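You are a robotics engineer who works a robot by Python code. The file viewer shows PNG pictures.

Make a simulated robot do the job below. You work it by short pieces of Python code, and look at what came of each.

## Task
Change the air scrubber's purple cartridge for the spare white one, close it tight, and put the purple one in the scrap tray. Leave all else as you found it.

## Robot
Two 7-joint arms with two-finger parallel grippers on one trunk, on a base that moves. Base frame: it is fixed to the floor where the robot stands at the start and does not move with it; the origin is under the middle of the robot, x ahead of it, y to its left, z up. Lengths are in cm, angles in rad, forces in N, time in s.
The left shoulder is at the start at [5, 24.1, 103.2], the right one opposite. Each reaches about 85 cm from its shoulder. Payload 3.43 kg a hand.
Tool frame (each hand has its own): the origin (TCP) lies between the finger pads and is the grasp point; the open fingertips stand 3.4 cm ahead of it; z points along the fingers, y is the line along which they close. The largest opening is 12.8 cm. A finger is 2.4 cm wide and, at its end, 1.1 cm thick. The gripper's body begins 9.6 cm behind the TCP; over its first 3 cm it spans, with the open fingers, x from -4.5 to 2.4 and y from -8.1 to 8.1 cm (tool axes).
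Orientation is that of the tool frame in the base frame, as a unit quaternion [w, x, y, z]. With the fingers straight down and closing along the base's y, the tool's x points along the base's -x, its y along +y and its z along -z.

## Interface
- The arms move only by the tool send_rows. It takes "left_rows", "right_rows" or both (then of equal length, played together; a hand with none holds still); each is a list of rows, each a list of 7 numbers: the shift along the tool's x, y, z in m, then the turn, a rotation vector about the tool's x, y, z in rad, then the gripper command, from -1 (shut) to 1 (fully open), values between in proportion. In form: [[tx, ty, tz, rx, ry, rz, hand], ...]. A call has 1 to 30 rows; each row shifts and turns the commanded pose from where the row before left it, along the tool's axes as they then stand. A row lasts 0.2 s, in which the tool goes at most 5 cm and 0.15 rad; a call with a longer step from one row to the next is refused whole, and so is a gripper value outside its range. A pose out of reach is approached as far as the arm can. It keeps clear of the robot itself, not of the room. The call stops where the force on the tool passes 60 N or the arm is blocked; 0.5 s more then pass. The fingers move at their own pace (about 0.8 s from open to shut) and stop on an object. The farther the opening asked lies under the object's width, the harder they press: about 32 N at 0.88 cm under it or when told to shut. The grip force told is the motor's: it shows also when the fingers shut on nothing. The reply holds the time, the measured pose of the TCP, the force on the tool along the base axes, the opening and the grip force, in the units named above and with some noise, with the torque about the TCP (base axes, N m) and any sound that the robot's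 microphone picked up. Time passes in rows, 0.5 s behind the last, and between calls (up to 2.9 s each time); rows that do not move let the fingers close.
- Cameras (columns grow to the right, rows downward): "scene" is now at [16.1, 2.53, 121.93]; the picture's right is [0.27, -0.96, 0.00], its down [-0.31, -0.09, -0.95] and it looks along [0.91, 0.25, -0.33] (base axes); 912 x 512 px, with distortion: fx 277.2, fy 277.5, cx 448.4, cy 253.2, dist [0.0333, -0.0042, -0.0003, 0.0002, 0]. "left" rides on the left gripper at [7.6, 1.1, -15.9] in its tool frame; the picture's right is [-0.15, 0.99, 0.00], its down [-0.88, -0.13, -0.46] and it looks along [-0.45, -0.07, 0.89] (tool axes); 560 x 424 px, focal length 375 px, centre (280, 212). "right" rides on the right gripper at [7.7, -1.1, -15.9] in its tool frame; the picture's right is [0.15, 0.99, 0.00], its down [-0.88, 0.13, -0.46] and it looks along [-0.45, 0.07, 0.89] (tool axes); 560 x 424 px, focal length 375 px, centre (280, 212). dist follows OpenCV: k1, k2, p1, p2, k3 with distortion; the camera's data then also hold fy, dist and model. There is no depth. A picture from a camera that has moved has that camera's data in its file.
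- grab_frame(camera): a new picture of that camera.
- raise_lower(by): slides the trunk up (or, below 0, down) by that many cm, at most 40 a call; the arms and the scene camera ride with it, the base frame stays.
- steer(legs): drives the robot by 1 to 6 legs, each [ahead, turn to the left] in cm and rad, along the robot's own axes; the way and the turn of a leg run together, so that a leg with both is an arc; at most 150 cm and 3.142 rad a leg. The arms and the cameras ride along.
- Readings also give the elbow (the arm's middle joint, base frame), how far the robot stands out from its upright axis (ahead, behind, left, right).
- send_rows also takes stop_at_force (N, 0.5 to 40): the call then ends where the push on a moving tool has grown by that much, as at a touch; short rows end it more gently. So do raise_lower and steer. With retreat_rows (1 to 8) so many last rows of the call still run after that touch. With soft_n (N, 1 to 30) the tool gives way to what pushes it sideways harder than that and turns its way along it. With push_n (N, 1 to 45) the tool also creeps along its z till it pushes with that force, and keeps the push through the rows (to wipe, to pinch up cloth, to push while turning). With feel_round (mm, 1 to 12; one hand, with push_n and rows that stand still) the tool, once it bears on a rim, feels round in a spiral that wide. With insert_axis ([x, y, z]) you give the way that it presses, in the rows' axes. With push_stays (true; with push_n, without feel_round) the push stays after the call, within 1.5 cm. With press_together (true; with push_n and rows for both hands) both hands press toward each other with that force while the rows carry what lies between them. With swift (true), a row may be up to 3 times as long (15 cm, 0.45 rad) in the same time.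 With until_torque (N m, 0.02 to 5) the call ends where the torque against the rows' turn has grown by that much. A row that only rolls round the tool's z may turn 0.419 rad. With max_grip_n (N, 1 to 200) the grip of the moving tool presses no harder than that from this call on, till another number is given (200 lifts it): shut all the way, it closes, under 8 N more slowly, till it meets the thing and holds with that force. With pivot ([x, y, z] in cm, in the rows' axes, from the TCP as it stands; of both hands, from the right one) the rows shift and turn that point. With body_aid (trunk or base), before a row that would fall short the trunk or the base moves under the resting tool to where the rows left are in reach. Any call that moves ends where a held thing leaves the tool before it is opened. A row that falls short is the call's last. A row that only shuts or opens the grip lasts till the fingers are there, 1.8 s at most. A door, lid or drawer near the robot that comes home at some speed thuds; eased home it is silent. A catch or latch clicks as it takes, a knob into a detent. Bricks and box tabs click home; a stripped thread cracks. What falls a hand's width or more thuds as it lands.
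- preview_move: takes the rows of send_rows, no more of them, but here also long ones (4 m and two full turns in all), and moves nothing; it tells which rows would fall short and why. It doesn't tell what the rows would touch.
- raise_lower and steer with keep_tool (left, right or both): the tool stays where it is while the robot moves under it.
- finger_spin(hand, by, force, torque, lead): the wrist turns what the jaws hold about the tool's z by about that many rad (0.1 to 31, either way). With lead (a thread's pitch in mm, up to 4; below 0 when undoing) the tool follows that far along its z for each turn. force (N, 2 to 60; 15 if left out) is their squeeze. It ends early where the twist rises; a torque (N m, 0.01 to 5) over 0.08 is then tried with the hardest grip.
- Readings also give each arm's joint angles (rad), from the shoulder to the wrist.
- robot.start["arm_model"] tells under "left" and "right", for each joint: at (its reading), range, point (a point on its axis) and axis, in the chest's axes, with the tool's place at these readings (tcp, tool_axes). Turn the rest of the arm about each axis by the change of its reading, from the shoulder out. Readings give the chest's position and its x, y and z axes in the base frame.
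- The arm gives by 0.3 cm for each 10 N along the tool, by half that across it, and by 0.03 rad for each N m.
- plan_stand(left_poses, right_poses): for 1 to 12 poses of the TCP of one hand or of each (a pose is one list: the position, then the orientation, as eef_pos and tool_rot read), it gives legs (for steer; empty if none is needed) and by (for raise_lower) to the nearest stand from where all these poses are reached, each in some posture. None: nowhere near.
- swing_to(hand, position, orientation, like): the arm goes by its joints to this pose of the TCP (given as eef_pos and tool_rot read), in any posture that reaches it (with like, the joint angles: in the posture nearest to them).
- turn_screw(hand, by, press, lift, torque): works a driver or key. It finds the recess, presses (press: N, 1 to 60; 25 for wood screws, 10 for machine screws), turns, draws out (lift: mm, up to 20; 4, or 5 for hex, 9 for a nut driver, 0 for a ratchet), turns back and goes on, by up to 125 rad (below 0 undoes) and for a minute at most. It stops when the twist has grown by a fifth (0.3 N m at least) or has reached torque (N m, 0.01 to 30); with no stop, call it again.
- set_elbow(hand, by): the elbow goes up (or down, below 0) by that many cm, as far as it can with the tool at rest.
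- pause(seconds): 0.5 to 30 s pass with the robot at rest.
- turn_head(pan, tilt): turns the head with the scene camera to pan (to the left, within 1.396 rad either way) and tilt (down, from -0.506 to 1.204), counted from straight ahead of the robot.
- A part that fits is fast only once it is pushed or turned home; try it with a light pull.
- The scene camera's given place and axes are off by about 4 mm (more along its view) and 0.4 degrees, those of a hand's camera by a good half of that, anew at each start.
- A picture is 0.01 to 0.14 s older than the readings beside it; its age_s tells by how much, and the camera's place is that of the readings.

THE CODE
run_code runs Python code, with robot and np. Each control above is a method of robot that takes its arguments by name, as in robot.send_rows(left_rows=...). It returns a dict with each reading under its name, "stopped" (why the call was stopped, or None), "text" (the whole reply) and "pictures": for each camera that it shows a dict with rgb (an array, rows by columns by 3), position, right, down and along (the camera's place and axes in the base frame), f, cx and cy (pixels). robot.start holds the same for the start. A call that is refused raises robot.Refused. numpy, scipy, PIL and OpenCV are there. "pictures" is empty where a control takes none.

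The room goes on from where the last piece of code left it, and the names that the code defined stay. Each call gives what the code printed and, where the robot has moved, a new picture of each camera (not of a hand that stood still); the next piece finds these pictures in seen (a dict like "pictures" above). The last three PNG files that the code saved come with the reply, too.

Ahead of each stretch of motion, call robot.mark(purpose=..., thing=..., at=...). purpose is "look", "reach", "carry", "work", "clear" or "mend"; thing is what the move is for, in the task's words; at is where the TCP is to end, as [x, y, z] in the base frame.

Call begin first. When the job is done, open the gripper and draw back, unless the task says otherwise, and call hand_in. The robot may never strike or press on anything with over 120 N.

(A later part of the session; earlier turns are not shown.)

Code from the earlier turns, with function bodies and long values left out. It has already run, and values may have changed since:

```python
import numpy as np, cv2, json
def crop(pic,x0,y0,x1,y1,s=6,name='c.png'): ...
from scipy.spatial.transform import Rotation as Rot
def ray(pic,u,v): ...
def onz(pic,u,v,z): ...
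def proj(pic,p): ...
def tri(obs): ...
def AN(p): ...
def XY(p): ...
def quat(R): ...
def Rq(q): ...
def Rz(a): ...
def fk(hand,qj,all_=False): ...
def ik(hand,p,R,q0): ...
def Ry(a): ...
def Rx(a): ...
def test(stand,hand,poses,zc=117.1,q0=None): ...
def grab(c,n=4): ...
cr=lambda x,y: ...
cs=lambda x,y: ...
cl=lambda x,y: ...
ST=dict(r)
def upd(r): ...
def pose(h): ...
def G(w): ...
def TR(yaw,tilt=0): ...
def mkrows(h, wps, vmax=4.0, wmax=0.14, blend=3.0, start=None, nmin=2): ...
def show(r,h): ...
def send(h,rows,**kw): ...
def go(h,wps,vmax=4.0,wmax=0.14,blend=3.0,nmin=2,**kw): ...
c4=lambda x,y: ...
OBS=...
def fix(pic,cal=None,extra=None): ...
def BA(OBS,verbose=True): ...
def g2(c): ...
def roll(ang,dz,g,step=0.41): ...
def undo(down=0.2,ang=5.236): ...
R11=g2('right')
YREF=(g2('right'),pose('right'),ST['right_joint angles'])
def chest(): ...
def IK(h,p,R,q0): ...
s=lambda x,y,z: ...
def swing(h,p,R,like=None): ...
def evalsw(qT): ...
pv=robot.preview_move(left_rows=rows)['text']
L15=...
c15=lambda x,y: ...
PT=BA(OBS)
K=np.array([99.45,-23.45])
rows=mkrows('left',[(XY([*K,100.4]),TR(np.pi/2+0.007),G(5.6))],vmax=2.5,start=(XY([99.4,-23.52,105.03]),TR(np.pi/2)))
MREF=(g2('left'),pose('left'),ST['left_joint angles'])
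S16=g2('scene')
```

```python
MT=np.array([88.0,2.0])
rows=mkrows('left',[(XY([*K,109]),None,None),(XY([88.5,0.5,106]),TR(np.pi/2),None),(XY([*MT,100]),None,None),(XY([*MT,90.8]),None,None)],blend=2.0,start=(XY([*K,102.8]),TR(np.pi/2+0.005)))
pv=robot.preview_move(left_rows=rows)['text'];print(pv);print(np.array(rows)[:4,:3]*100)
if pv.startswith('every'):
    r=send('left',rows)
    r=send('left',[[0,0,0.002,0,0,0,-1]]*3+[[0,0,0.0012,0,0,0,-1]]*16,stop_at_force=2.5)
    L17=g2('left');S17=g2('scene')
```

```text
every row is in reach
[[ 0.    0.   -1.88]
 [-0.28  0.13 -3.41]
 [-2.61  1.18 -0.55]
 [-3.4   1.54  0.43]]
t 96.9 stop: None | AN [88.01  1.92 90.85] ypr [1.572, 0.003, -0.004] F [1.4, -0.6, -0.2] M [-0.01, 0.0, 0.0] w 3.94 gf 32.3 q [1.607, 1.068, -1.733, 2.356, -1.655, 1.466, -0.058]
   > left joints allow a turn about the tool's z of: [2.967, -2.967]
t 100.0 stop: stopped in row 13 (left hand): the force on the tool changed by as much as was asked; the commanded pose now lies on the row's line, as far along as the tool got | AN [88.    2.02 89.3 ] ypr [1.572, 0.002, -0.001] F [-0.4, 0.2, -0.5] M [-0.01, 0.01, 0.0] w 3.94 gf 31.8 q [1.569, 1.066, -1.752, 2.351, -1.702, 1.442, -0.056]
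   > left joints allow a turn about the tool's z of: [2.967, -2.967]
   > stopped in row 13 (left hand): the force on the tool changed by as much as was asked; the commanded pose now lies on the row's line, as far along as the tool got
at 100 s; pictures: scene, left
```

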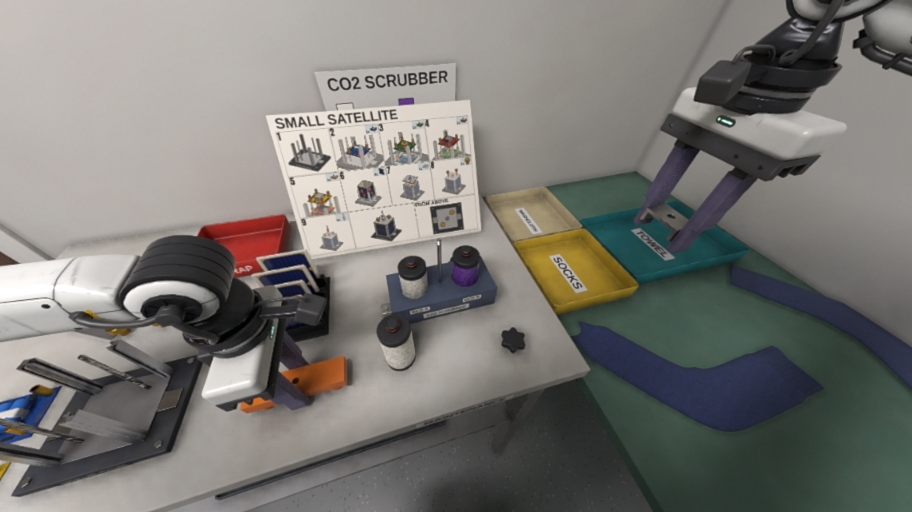

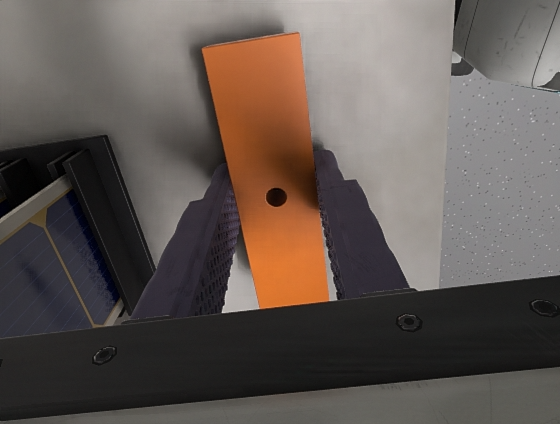

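```python
MSET=pose('left');crop(S17,380,225,510,330,8,'e.png')
robot.mark(purpose="clear",thing="scrubber's orange manifold",at=list(MSET[0]))
r=send('left',[[0,0,0,0,0,0,G(5.8)]])
L18=g2('left')
PB=np.array([99.5,-28.4])
robot.mark(purpose="reach",thing="purple cartridge",at=list(XY([*PB,95.5])))
rows=mkrows('left',[(XY([*MT,96]),None,G(6)),(XY([92,-9,108]),None,G(7.2)),(XY([*PB,108]),None,G(7.2)),(XY([*PB,102.5]),None,G(7.2))],blend=2.5)
pv=robot.preview_move(left_rows=rows)['text'];print(pv)
if pv.startswith('every'):
    r=send('left',rows)
    L19=g2('left');S19=g2('scene');crop(L19,180,60,400,290,5,'c.png')
```

```text
t 100.7 stop: None | AN [88.01  2.02 89.3 ] ypr [1.572, 0.002, -0.001] F [-0.1, -0.3, 0.1] M [0.0, -0.02, -0.02] w 5.76 gf 0.0 q [1.569, 1.066, -1.752, 2.351, -1.702, 1.442, -0.056]
   > left_mean force: [-0.11, -0.01, 0.27]
   > right_mean force: [0.09, -0.17, -0.76]
   > left joints allow a turn about the tool's z of: [2.967, -2.967]
every row is in reach
t 103.8 stop: None | AN [ 99.62 -28.46 102.3 ] ypr [1.572, 0.003, 0.001] F [0.3, -0.4, -0.4] M [-0.02, 0.02, -0.02] w 7.03 gf 0.0 q [1.766, -0.026, -1.585, 1.101, -1.388, 1.642, -0.216]
   > left joints allow a turn about the tool's z of: [2.793, -3.316]
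at 104 s; pictures: scene, left, e.png, c.png
```

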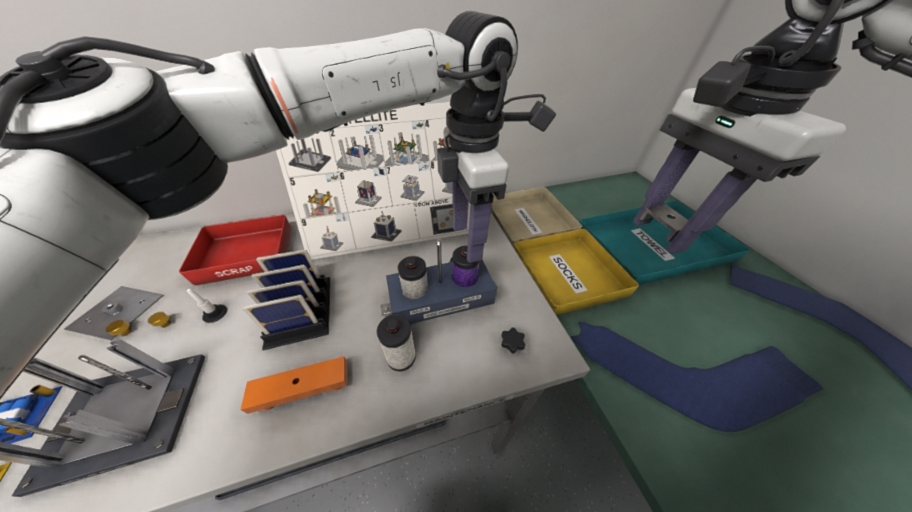

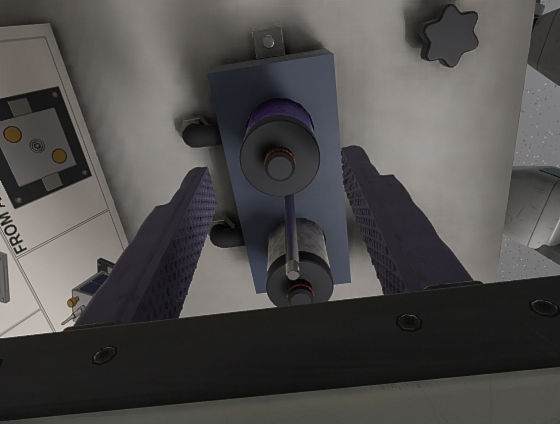

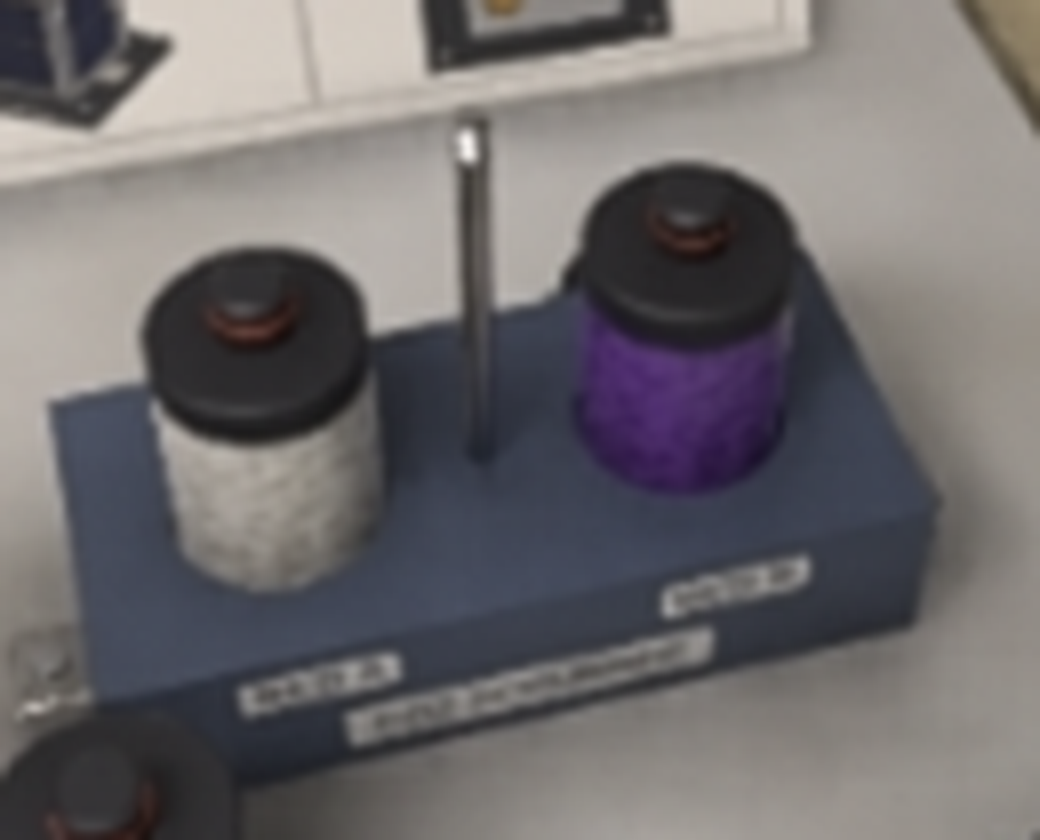

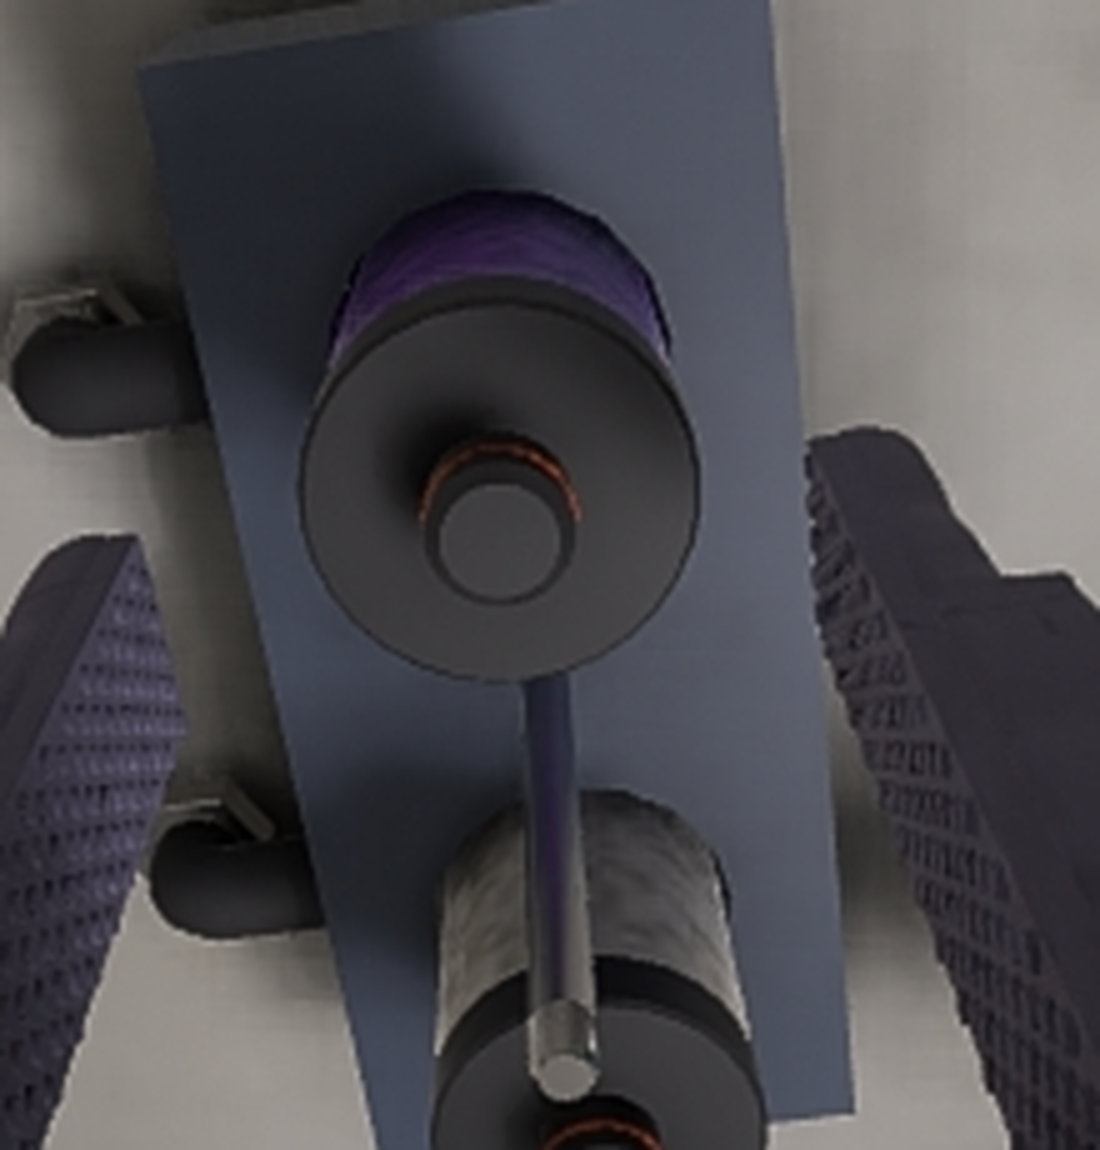

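```python
c19=lambda x,y:(L19,180+x/5,60+y/5); c17=lambda x,y:(S17,380+x/8,225+y/8)
OBS['pspig']=[c19(500,542),c17(690,197)]
OBS['stud']+= [c19(566,1075),c17(467,122)]
OBS['bBR'].append(c19(138,70));OBS['bFL'].append(c19(856,1111))
PT=BA(OBS)
f=fix(L19)
def circ(pts):
    pts=np.array(pts)[:,:2];A_=np.c_[2*pts,np.ones(len(pts))];s=np.linalg.lstsq(A_,(pts**2).sum(1),rcond=None)[0];return s[:2],round(float(np.sqrt(s[2]+s[0]**2+s[1]**2)),2)
for z in (95.8,96.1):print(circ([AN(onz(f,180+u/5,60+v/5,z)) for u,v in[(299,490),(702,485),(500,684),(360,632),(645,625)]]))
print(circ([AN(onz(f,180+u/5,60+v/5,90.1)) for u,v in[(330,330),(352,268),(420,208),(490,188),(560,195),(645,262),(670,330)]]))
```

```text
right [-0.02 -0.16 -0.05] [-0.08  0.17 -0.09]
left [-0.04 -0.08 -0.04] [-0.26  0.19 -0.33]
scene [-0.18 -0.   -0.72] [ 0.21 -0.27 -0.06]
knob [ 99.44 -23.4  102.77] [0.05 0.05 0.19]
yFR [ 97.51 -30.4   99.83] [0.04 0.05 0.19]
yFL [ 97.4  -16.38  99.76] [0.04 0.06 0.19]
yBR [101.52 -30.38  99.77] [0.05 0.04 0.2 ]
yBL [101.42 -16.33  99.78] [0.04 0.06 0.19]
bFR [ 95.05 -33.43  90.22] [0.05 0.07 0.22]
bBL [103.81 -13.44  90.21] [0.05 0.06 0.2 ]
bFL [ 94.84 -13.54  90.16] [0.06 0.07 0.21]
bBR [103.97 -33.46  90.09] [0.05 0.04 0.22]
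b0FR [ 95.06 -33.49  85.07] [0.25 0.09 0.57]
b0FL [ 94.9  -13.56  85.19] [0.09 0.07 0.27]
spig [ 88.84 -13.72  96.47] [0.06 0.05 0.19]
stud [ 99.43 -23.49 101.29] [0.04 0.05 0.16]
pspig [ 99.42 -28.44  97.47] [0.05 0.07 0.22]
rms px 0.5174539974531464
(array([ 99.43, -28.36]), 2.54)
(array([ 99.42, -28.46]), 2.51)
(array([ 99.39, -28.55]), 2.63)
at 104 s; pictures: none, as the robot has not moved
```

```python
PB=np.array([99.42,-28.45])
rows=mkrows('left',[(XY([*PB,95.5]),None,G(6.6))],vmax=3,start=(XY([99.52,-28.42,102.45]),pose('left')[1]))
r=send('left',rows)
r=send('left',[[0,0,0,0,0,0,-1]]*2,max_grip_n=22)
PREF=(g2('left'),pose('left'),ST['left_joint angles'])
robot.mark(purpose="carry",thing="purple cartridge to the scrap tray",at=list(XY([121,17.5,94.7])))
r=send('left',[[0,0,-0.005,0,0,0,-1]]*10,stop_at_force=15)
L20=g2('left');S20=g2('scene')
crop(PREF[0],180,60,400,290,4,'c.png');crop(S20,380,190,530,330,7,'e.png')
```

```text
t 105.0 stop: None | AN [ 99.32 -28.56  95.4 ] ypr [1.568, 0.0, 0.0] F [-0.6, 0.0, 0.4] M [0.0, -0.03, -0.01] w 6.64 gf 0.1 q [1.674, -0.017, -1.679, 1.152, -1.431, 1.513, -0.19]
   > left joints allow a turn about the tool's z of: [2.793, -3.142]
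t 106.6 stop: None | AN [ 99.28 -28.57  95.4 ] ypr [1.571, 0.0, 0.0] F [0.9, -0.3, 1.1] M [-0.01, 0.0, 0.01] w 4.96 gf 19.5 q [1.674, -0.016, -1.679, 1.154, -1.431, 1.513, -0.188]
   > left_mean force: [0.35, 0.0, 0.16]
   > right_mean force: [-0.08, -0.04, -0.93]
   > left joints allow a turn about the tool's z of: [2.793, -3.142]
t 109.0 stop: None | AN [ 99.34 -28.35 100.42] ypr [1.571, -0.001, -0.002] F [0.0, 0.9, -2.3] M [-0.02, -0.01, 0.01] w 4.96 gf 19.6 q [1.754, -0.019, -1.625, 1.131, -1.381, 1.597, -0.202]
   > left joints allow a turn about the tool's z of: [2.793, -3.316]
at 109 s; pictures: scene, left, c.png, e.png
```

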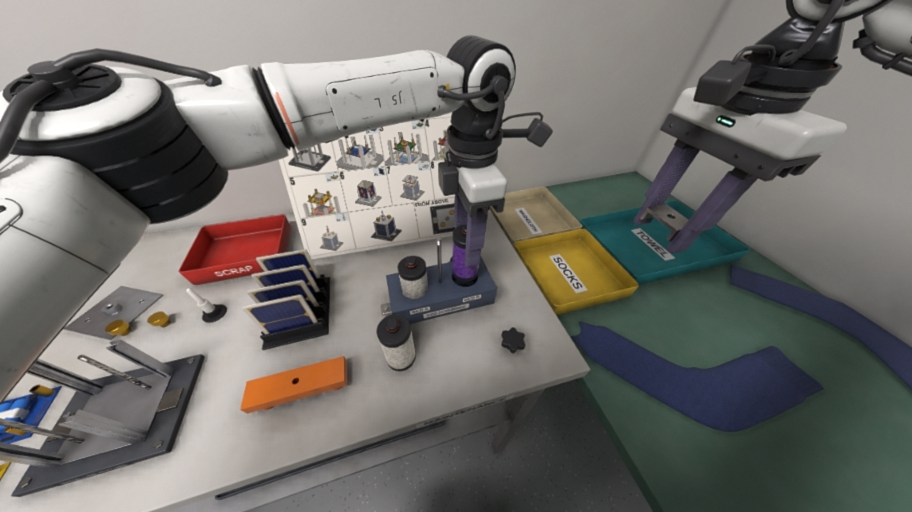

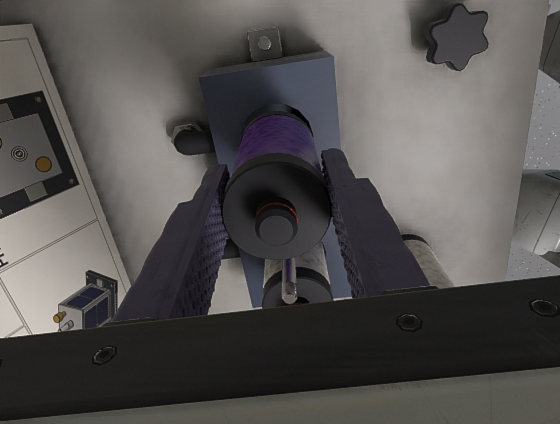

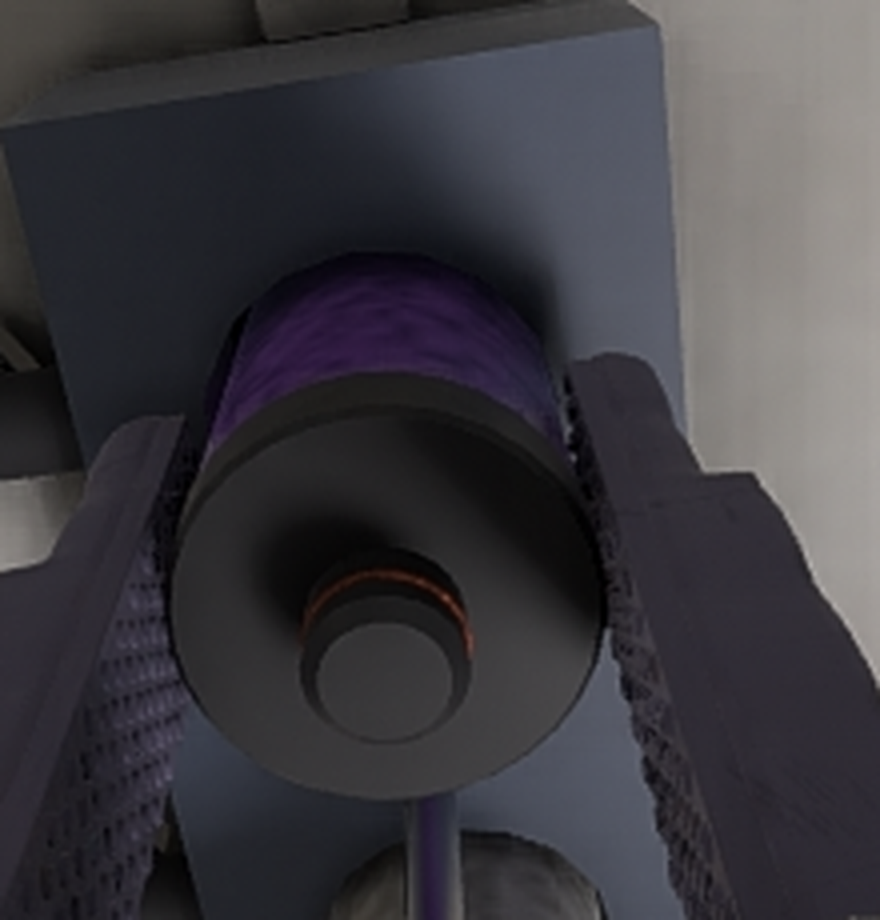

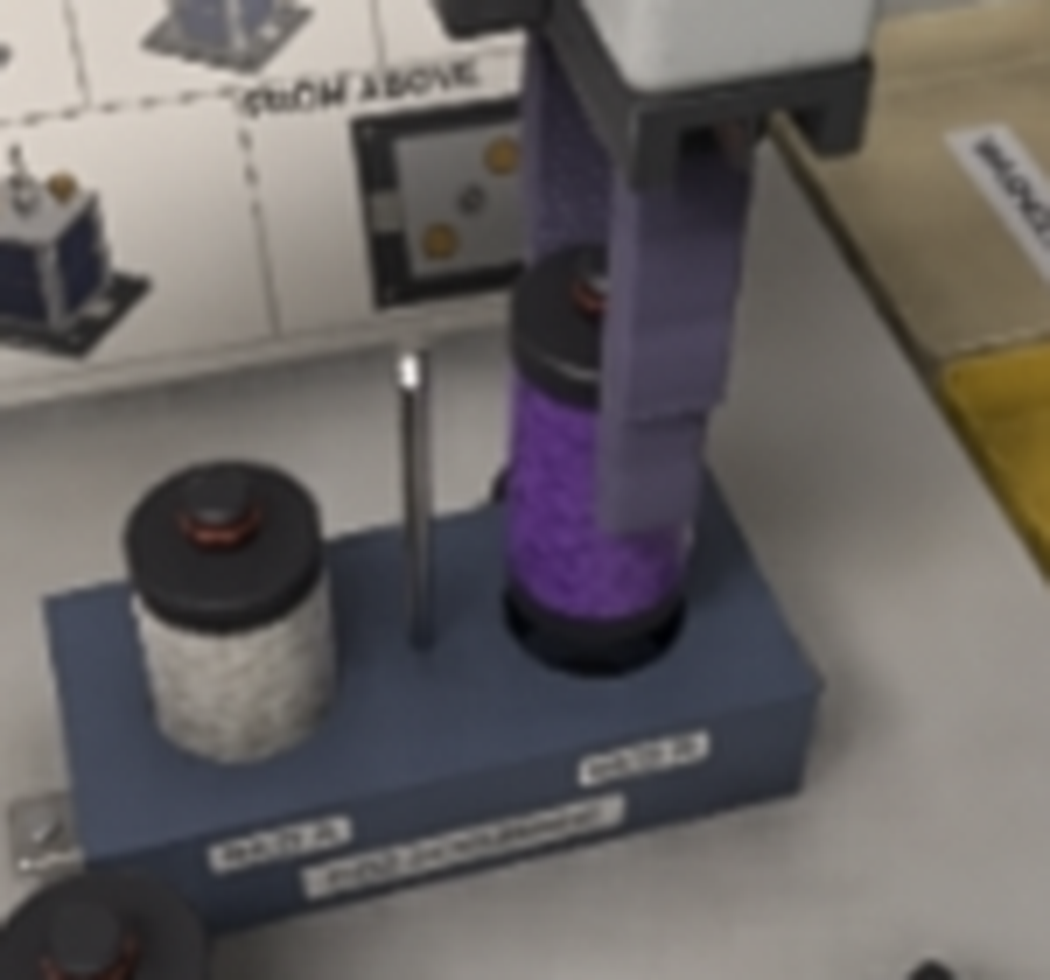

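```python
TT=np.array([121.3,17.5])
rows=mkrows('left',[(XY([*PB,114]),None,None),(XY([111,3,112]),TR(1.45),None),(XY([120.5,17,103]),TR(1.35),None),(XY([*TT,99.5]),TR(1.35),None)],blend=2.5)
pv=robot.preview_move(left_rows=rows+[[0,0,0.025,0,0,0,-1]]*2)['text'];print(pv)
p,R=pose('left')
for w in rows[:7]:
    p=p+R@np.array(w[:3])*100;R=R@Rot.from_rotvec(w[3:6]).as_matrix();print(AN(p))
if pv.startswith('every'):
    r=send('left',rows)
    L21=g2('left');S21=g2('scene');crop(S21,130,120,350,320,5,'e.png');crop(S21,380,225,510,330,8,'c.png')
```

```text
every row is in reach
[ 99.35 -28.36 102.38]
[ 99.38 -28.39 106.31]
[ 99.4  -28.42 110.24]
[ 99.69 -27.71 113.34]
[100.83 -24.61 113.76]
[102.19 -20.93 113.52]
[103.55 -17.25 113.29]
t 113.5 stop: None | AN [121.52  17.37  99.36] ypr [1.352, 0.003, 0.005] F [0.1, 0.1, -3.1] M [0.0, -0.01, 0.0] w 4.96 gf 19.2 q [1.695, 0.59, -1.66, 0.492, -1.503, 1.656, -1.669]
   > left joints allow a turn about the tool's z of: [1.222, -4.538]
at 113 s; pictures: scene, left, e.png, c.png
```

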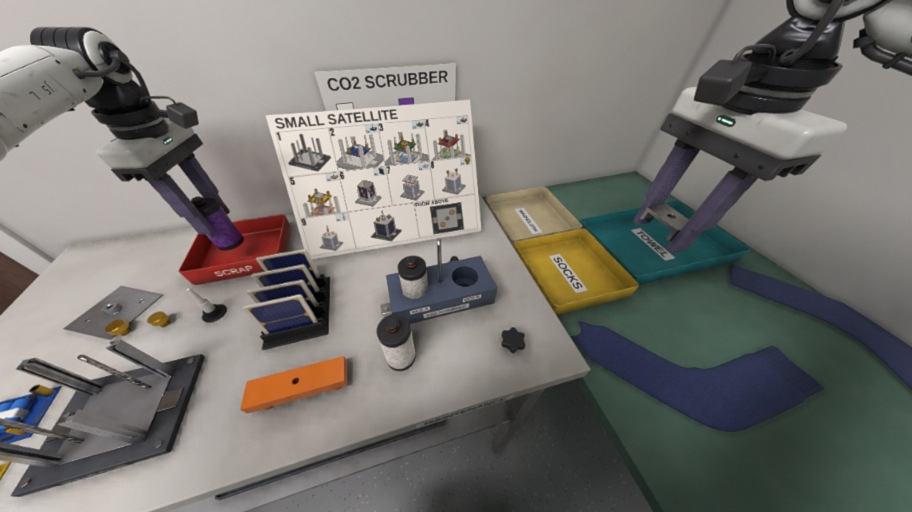

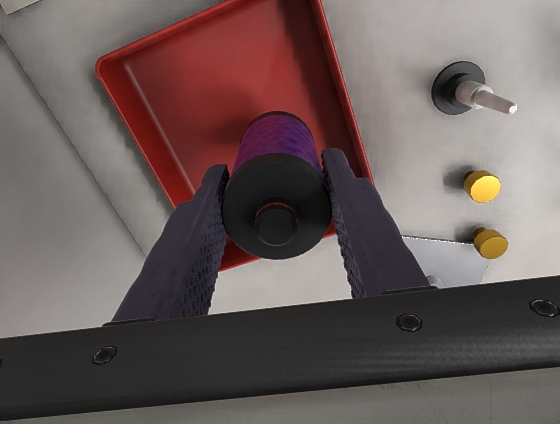

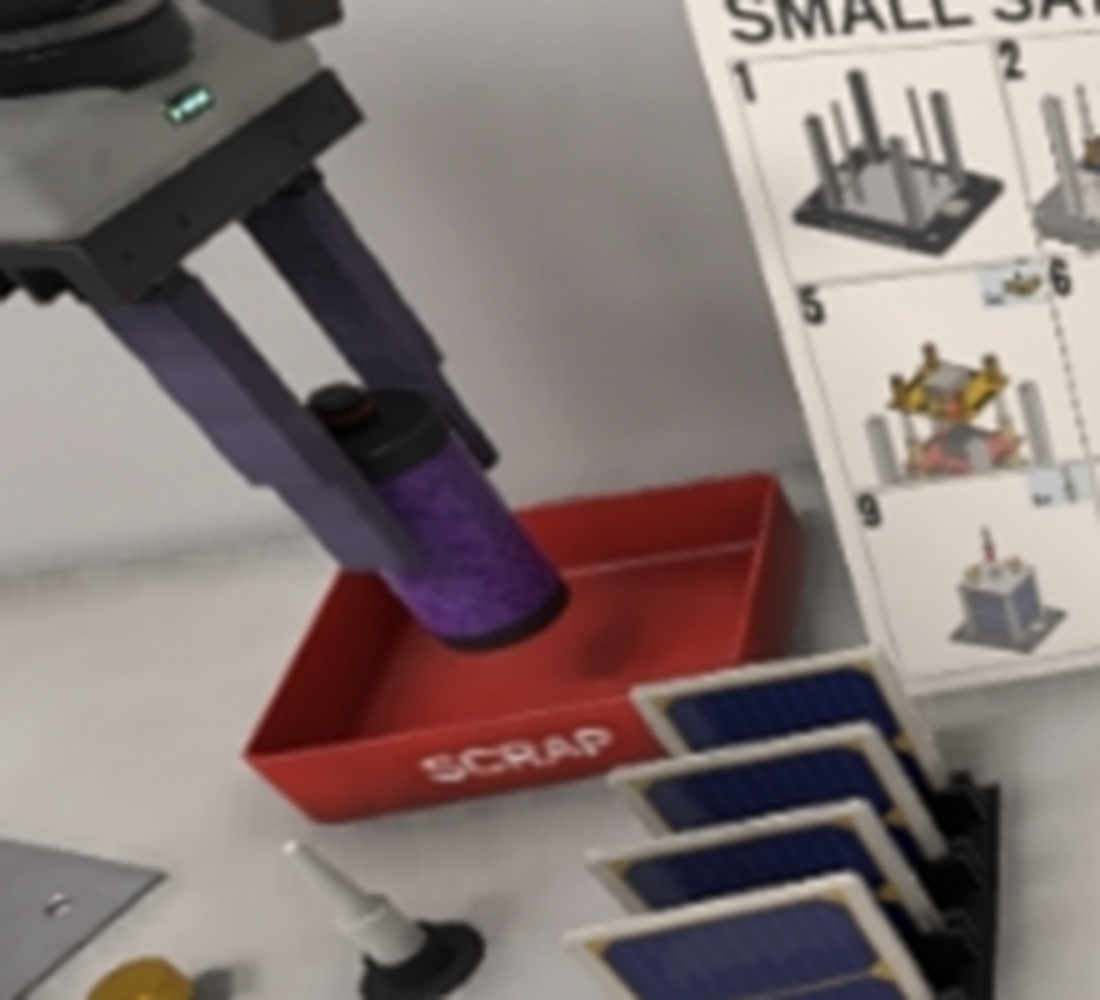

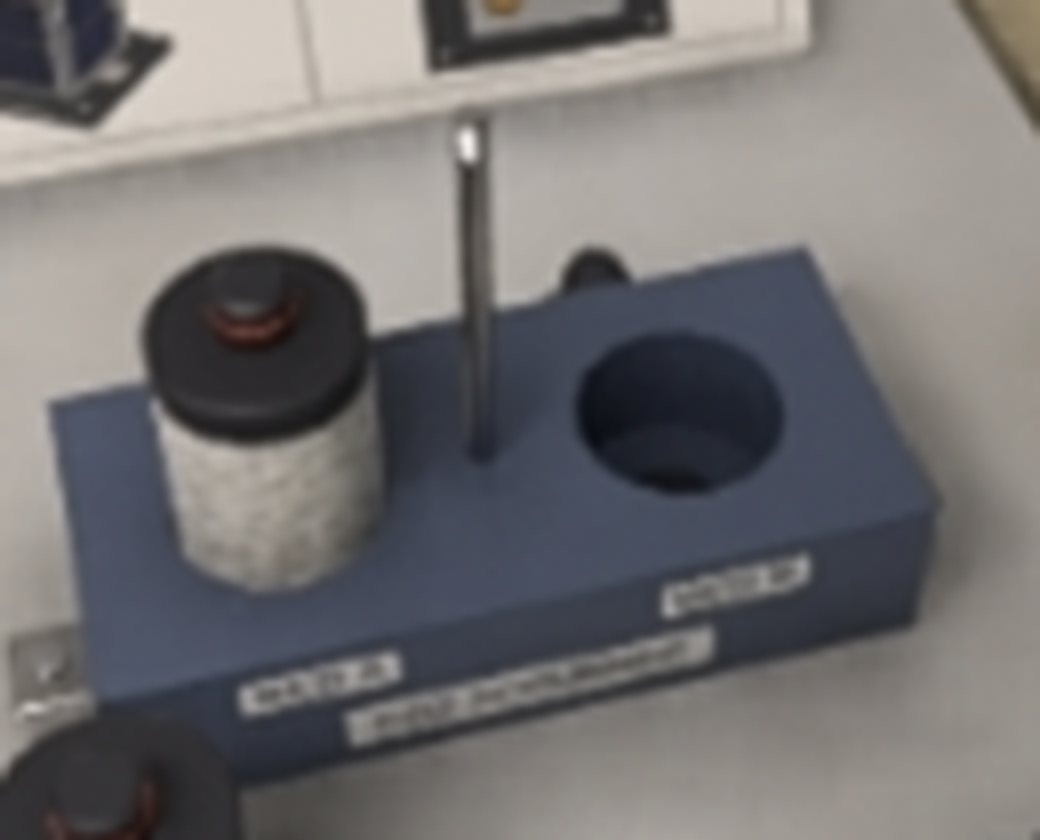

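```python
print([AN(onz(fix(L21),u,v,89.3)) for u,v in[(321,0),(371,180),(96,66)]])
r=send('left',[[0,0,0.005,0,0,0,-1]]*8+[[0,0,0.0015,0,0,0,-1]]*10,stop_at_force=3.5)
```

```text
[array([115.96,  10.14,  89.3 ]), array([116.05,  22.67,  89.3 ]), array([130.8 ,   8.54,  89.3 ])]
t 117.3 stop: stopped in row 17 (left hand): the force on the tool changed by as much as was asked; the commanded pose now lies on the row's line, as far along as the tool got | AN [121.13  17.21  94.55] ypr [1.352, 0.003, 0.005] F [-0.1, -0.3, -2.3] M [0.0, 0.01, -0.01] w 4.96 gf 19.7 q [1.609, 0.625, -1.655, 0.559, -1.499, 1.569, -1.635]
   > left joints allow a turn about the tool's z of: [1.396, -4.538]
   > stopped in row 17 (left hand): the force on the tool changed by as much as was asked; the commanded pose now lies on the row's line, as far along as the tool got
at 117 s; pictures: scene, left
```

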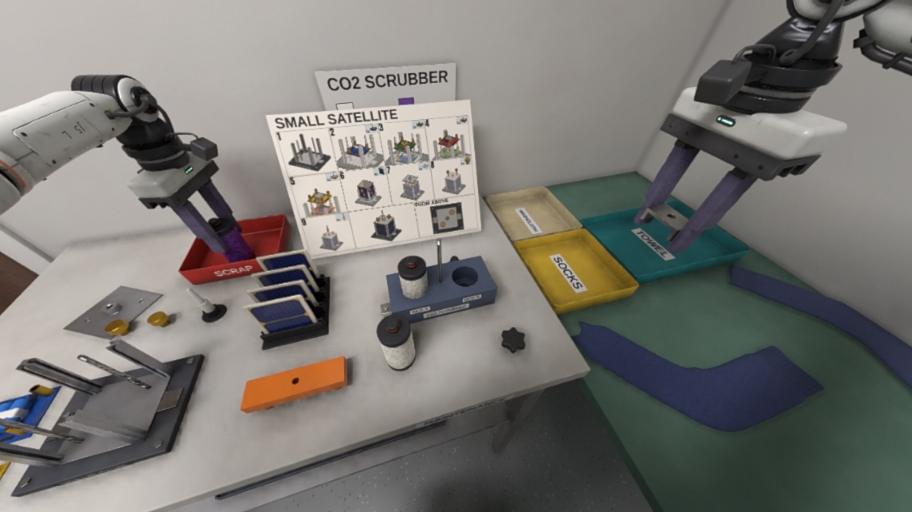

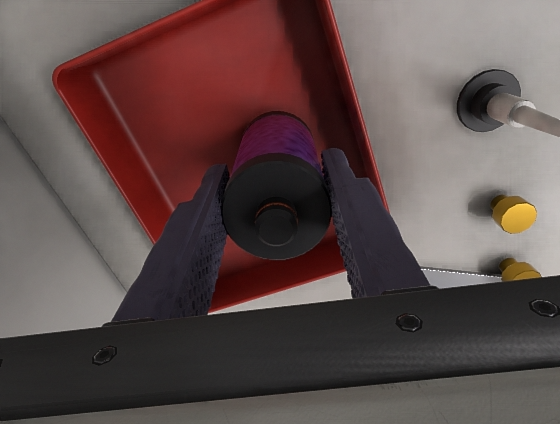

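```python
robot.mark(purpose="clear",thing="purple cartridge",at=list(XY([121,17.2,103])))
r=send('left',[[0,0,0,0,0,0,G(7.2)]])
SP=np.array([88.84,-13.72])
robot.mark(purpose="reach",thing="spare white cartridge",at=list(XY([*SP,94.4])))
rows=mkrows('left',[(XY([120.9,17.25,104]),None,None),(XY([*SP,106]),TR(np.pi/2),None),(XY([*SP,101.3]),None,None)],blend=2.0)
pv=robot.preview_move(left_rows=rows)['text'];print(pv)
p,R=pose('left')
for w in rows[:5]:
    p=p+R@np.array(w[:3])*100;R=R@Rot.from_rotvec(w[3:6]).as_matrix();print(AN(p))
if pv.startswith('every'):
    r=send('left',rows)
    L22=g2('left');S22=g2('scene');crop(L22,180,60,400,290,5,'c.png')
```

```text
t 118.1 stop: None | AN [121.15  17.19  94.55] ypr [1.352, 0.003, 0.005] F [-1.0, 0.4, 0.4] M [0.01, -0.01, 0.01] w 7.14 gf 0.0 q [1.609, 0.623, -1.655, 0.555, -1.499, 1.569, -1.637]
   > left_mean force: [0.1, -0.06, -0.63]
   > right_mean force: [0.04, -0.07, -1.09]
   > left joints allow a turn about the tool's z of: [1.396, -4.538]
every row is in reach
[121.09  17.2   96.53]
[120.99  17.23 100.5 ]
[120.32  16.68 103.69]
[117.71  14.16 104.2 ]
[114.85  11.41 104.38]
t 121.7 stop: None | AN [ 88.82 -13.5  101.35] ypr [1.568, -0.001, -0.002] F [-0.4, -0.5, 0.3] M [-0.04, 0.07, -0.03] w 7.14 gf 0.1 q [1.827, 0.496, -1.59, 2.007, -1.325, 1.571, 0.157]
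   > left joints allow a turn about the tool's z of: [3.142, -3.491]
at 122 s; pictures: scene, left, c.png
```

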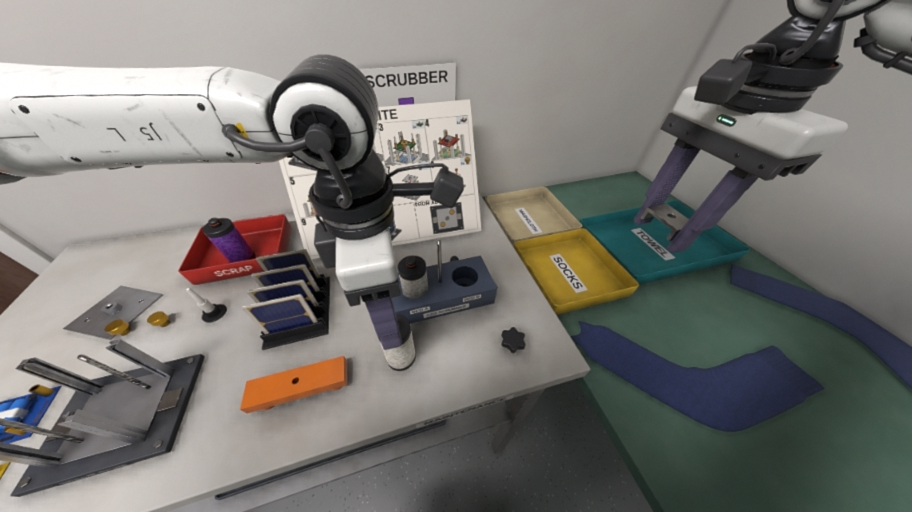

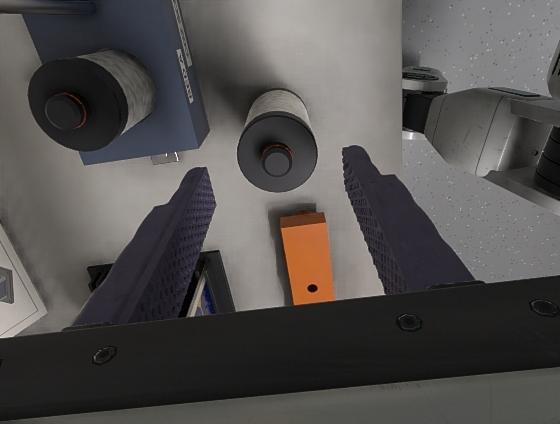

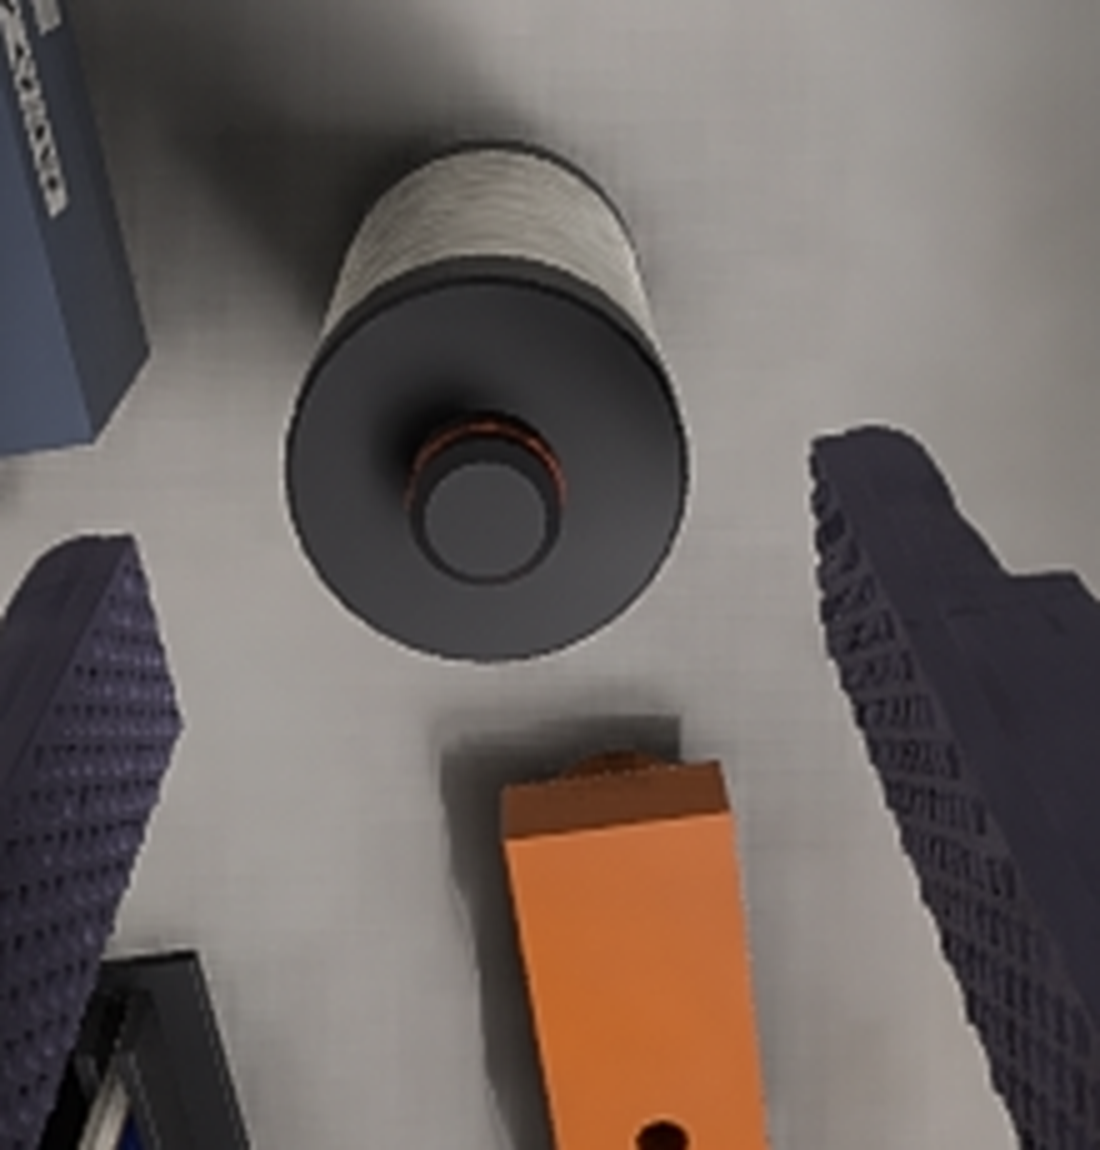

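```python
sp=AN(onz(fix(L22),180+485/5,60+520/5,96.42));print(sp)
rows=mkrows('left',[(XY([sp[0],sp[1],94.4]),TR(np.pi/2),G(6.6))],vmax=3,start=(XY([88.83,-13.6,101.33]),pose('left')[1]))
r=send('left',rows)
r=send('left',[[0,0,0,0,0,0,-1]]*2,max_grip_n=25)
L23=g2('left');WREF=pose('left')
crop(L23,180,60,400,290,4,'c.png')
```

```text
[ 89.   -13.58  96.42]
t 123.1 stop: None | AN [ 89.09 -13.69  94.1 ] ypr [1.568, -0.004, 0.0] F [-0.2, 0.7, -0.2] M [0.0, 0.03, -0.01] w 6.59 gf 0.1 q [1.716, 0.489, -1.71, 2.03, -1.485, 1.454, 0.175]
   > left joints allow a turn about the tool's z of: [3.142, -2.793]
t 124.3 stop: None | AN [ 89.09 -13.7   94.12] ypr [1.568, -0.003, 0.002] F [0.6, -0.2, -0.2] M [-0.04, 0.03, -0.01] w 4.93 gf 24.2 q [1.716, 0.489, -1.71, 2.028, -1.485, 1.456, 0.175]
   > left_mean force: [-0.21, -0.08, -0.11]
   > right_mean force: [-0.11, 0.22, -1.11]
   > left joints allow a turn about the tool's z of: [3.142, -2.793]
at 124 s; pictures: scene, left, c.png
```

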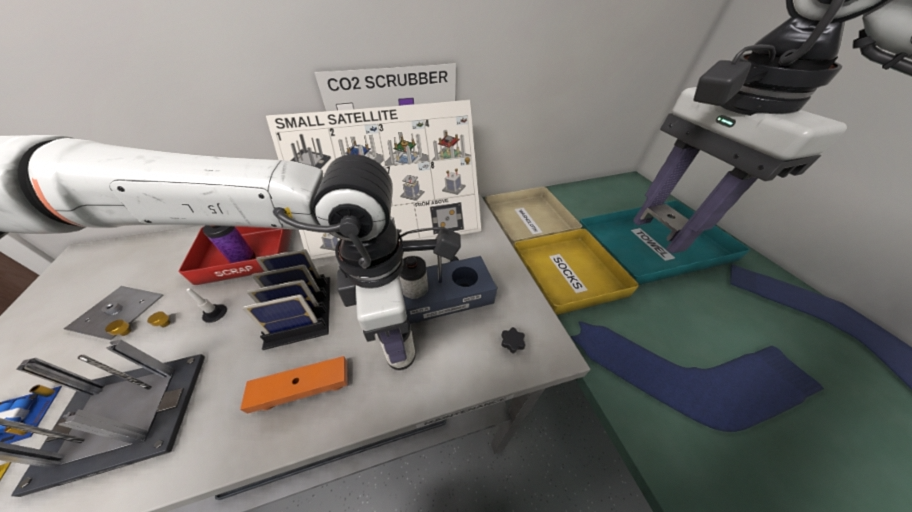

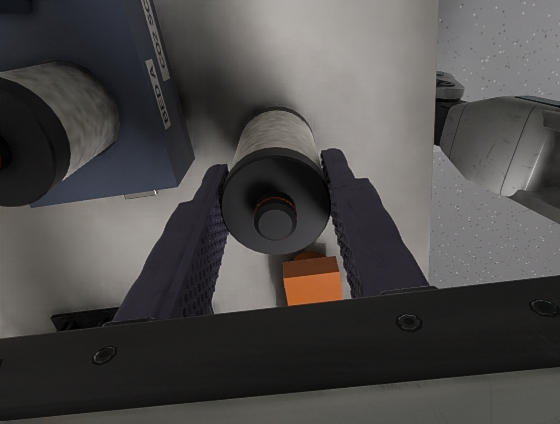

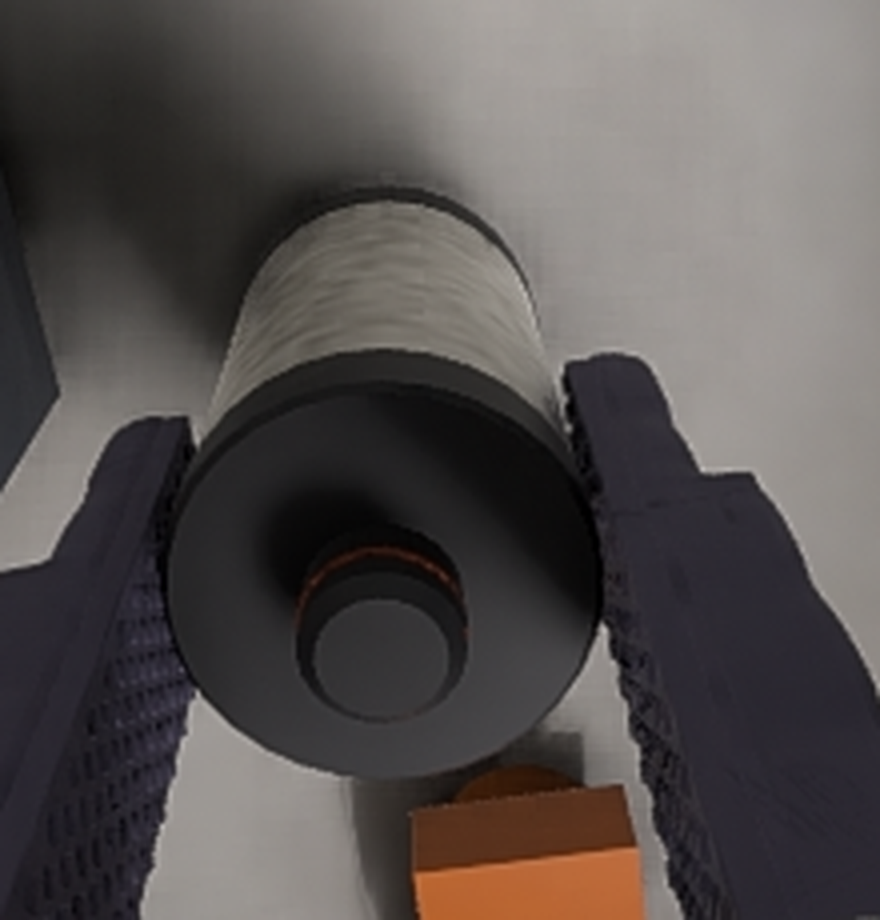

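```python
def intool(pic,pz,u,v,zt):
    p,R=pz;o,d=ray(fix(pic),u,v);o=R.T@(o-p);d=R.T@d;return o+d*(zt-o[2])/d[2]
a_=intool(PREF[0],PREF[1],180+386/4,60+683/4,-2.07);b_=intool(L23,WREF,180+381/4,60+660/4,-2.15);print(a_,b_)
robot.mark(purpose="carry",thing="spare white cartridge into the scrubber's well",at=list(XY([99.42,-28.3,95.3])))
PW=np.array([99.40,-28.45+b_[0]])
rows=mkrows('left',[(XY([89.0,-13.9,101.5]),None,None),(XY([90,-28,103]),None,None),(XY([*PW,103]),TR(np.pi/2),None),(XY([*PW,100.3]),None,None)],blend=2.0,vmax=3.2)
pv=robot.preview_move(left_rows=rows)['text'];print(pv)
if pv.startswith('every'):
    r=send('left',rows)
    L24=g2('left');S24=g2('scene');crop(L24,190,40,370,270,5,'c.png');crop(L20,190,40,370,270,5,'d.png');crop(S24,380,190,530,330,7,'e.png')
```

```text
[-0.18 -0.05 -2.07] [-0.12 -0.03 -2.15]
every row is in reach
t 127.1 stop: None | AN [ 99.49 -28.49 100.44] ypr [1.577, 0.001, -0.003] F [-0.3, 0.4, -1.7] M [0.0, 0.02, 0.02] w 4.93 gf 23.8 q [1.765, -0.019, -1.641, 1.131, -1.37, 1.587, -0.201]
   > left joints allow a turn about the tool's z of: [2.793, -3.316]
at 127 s; pictures: scene, left, c.png, d.png, e.png
```

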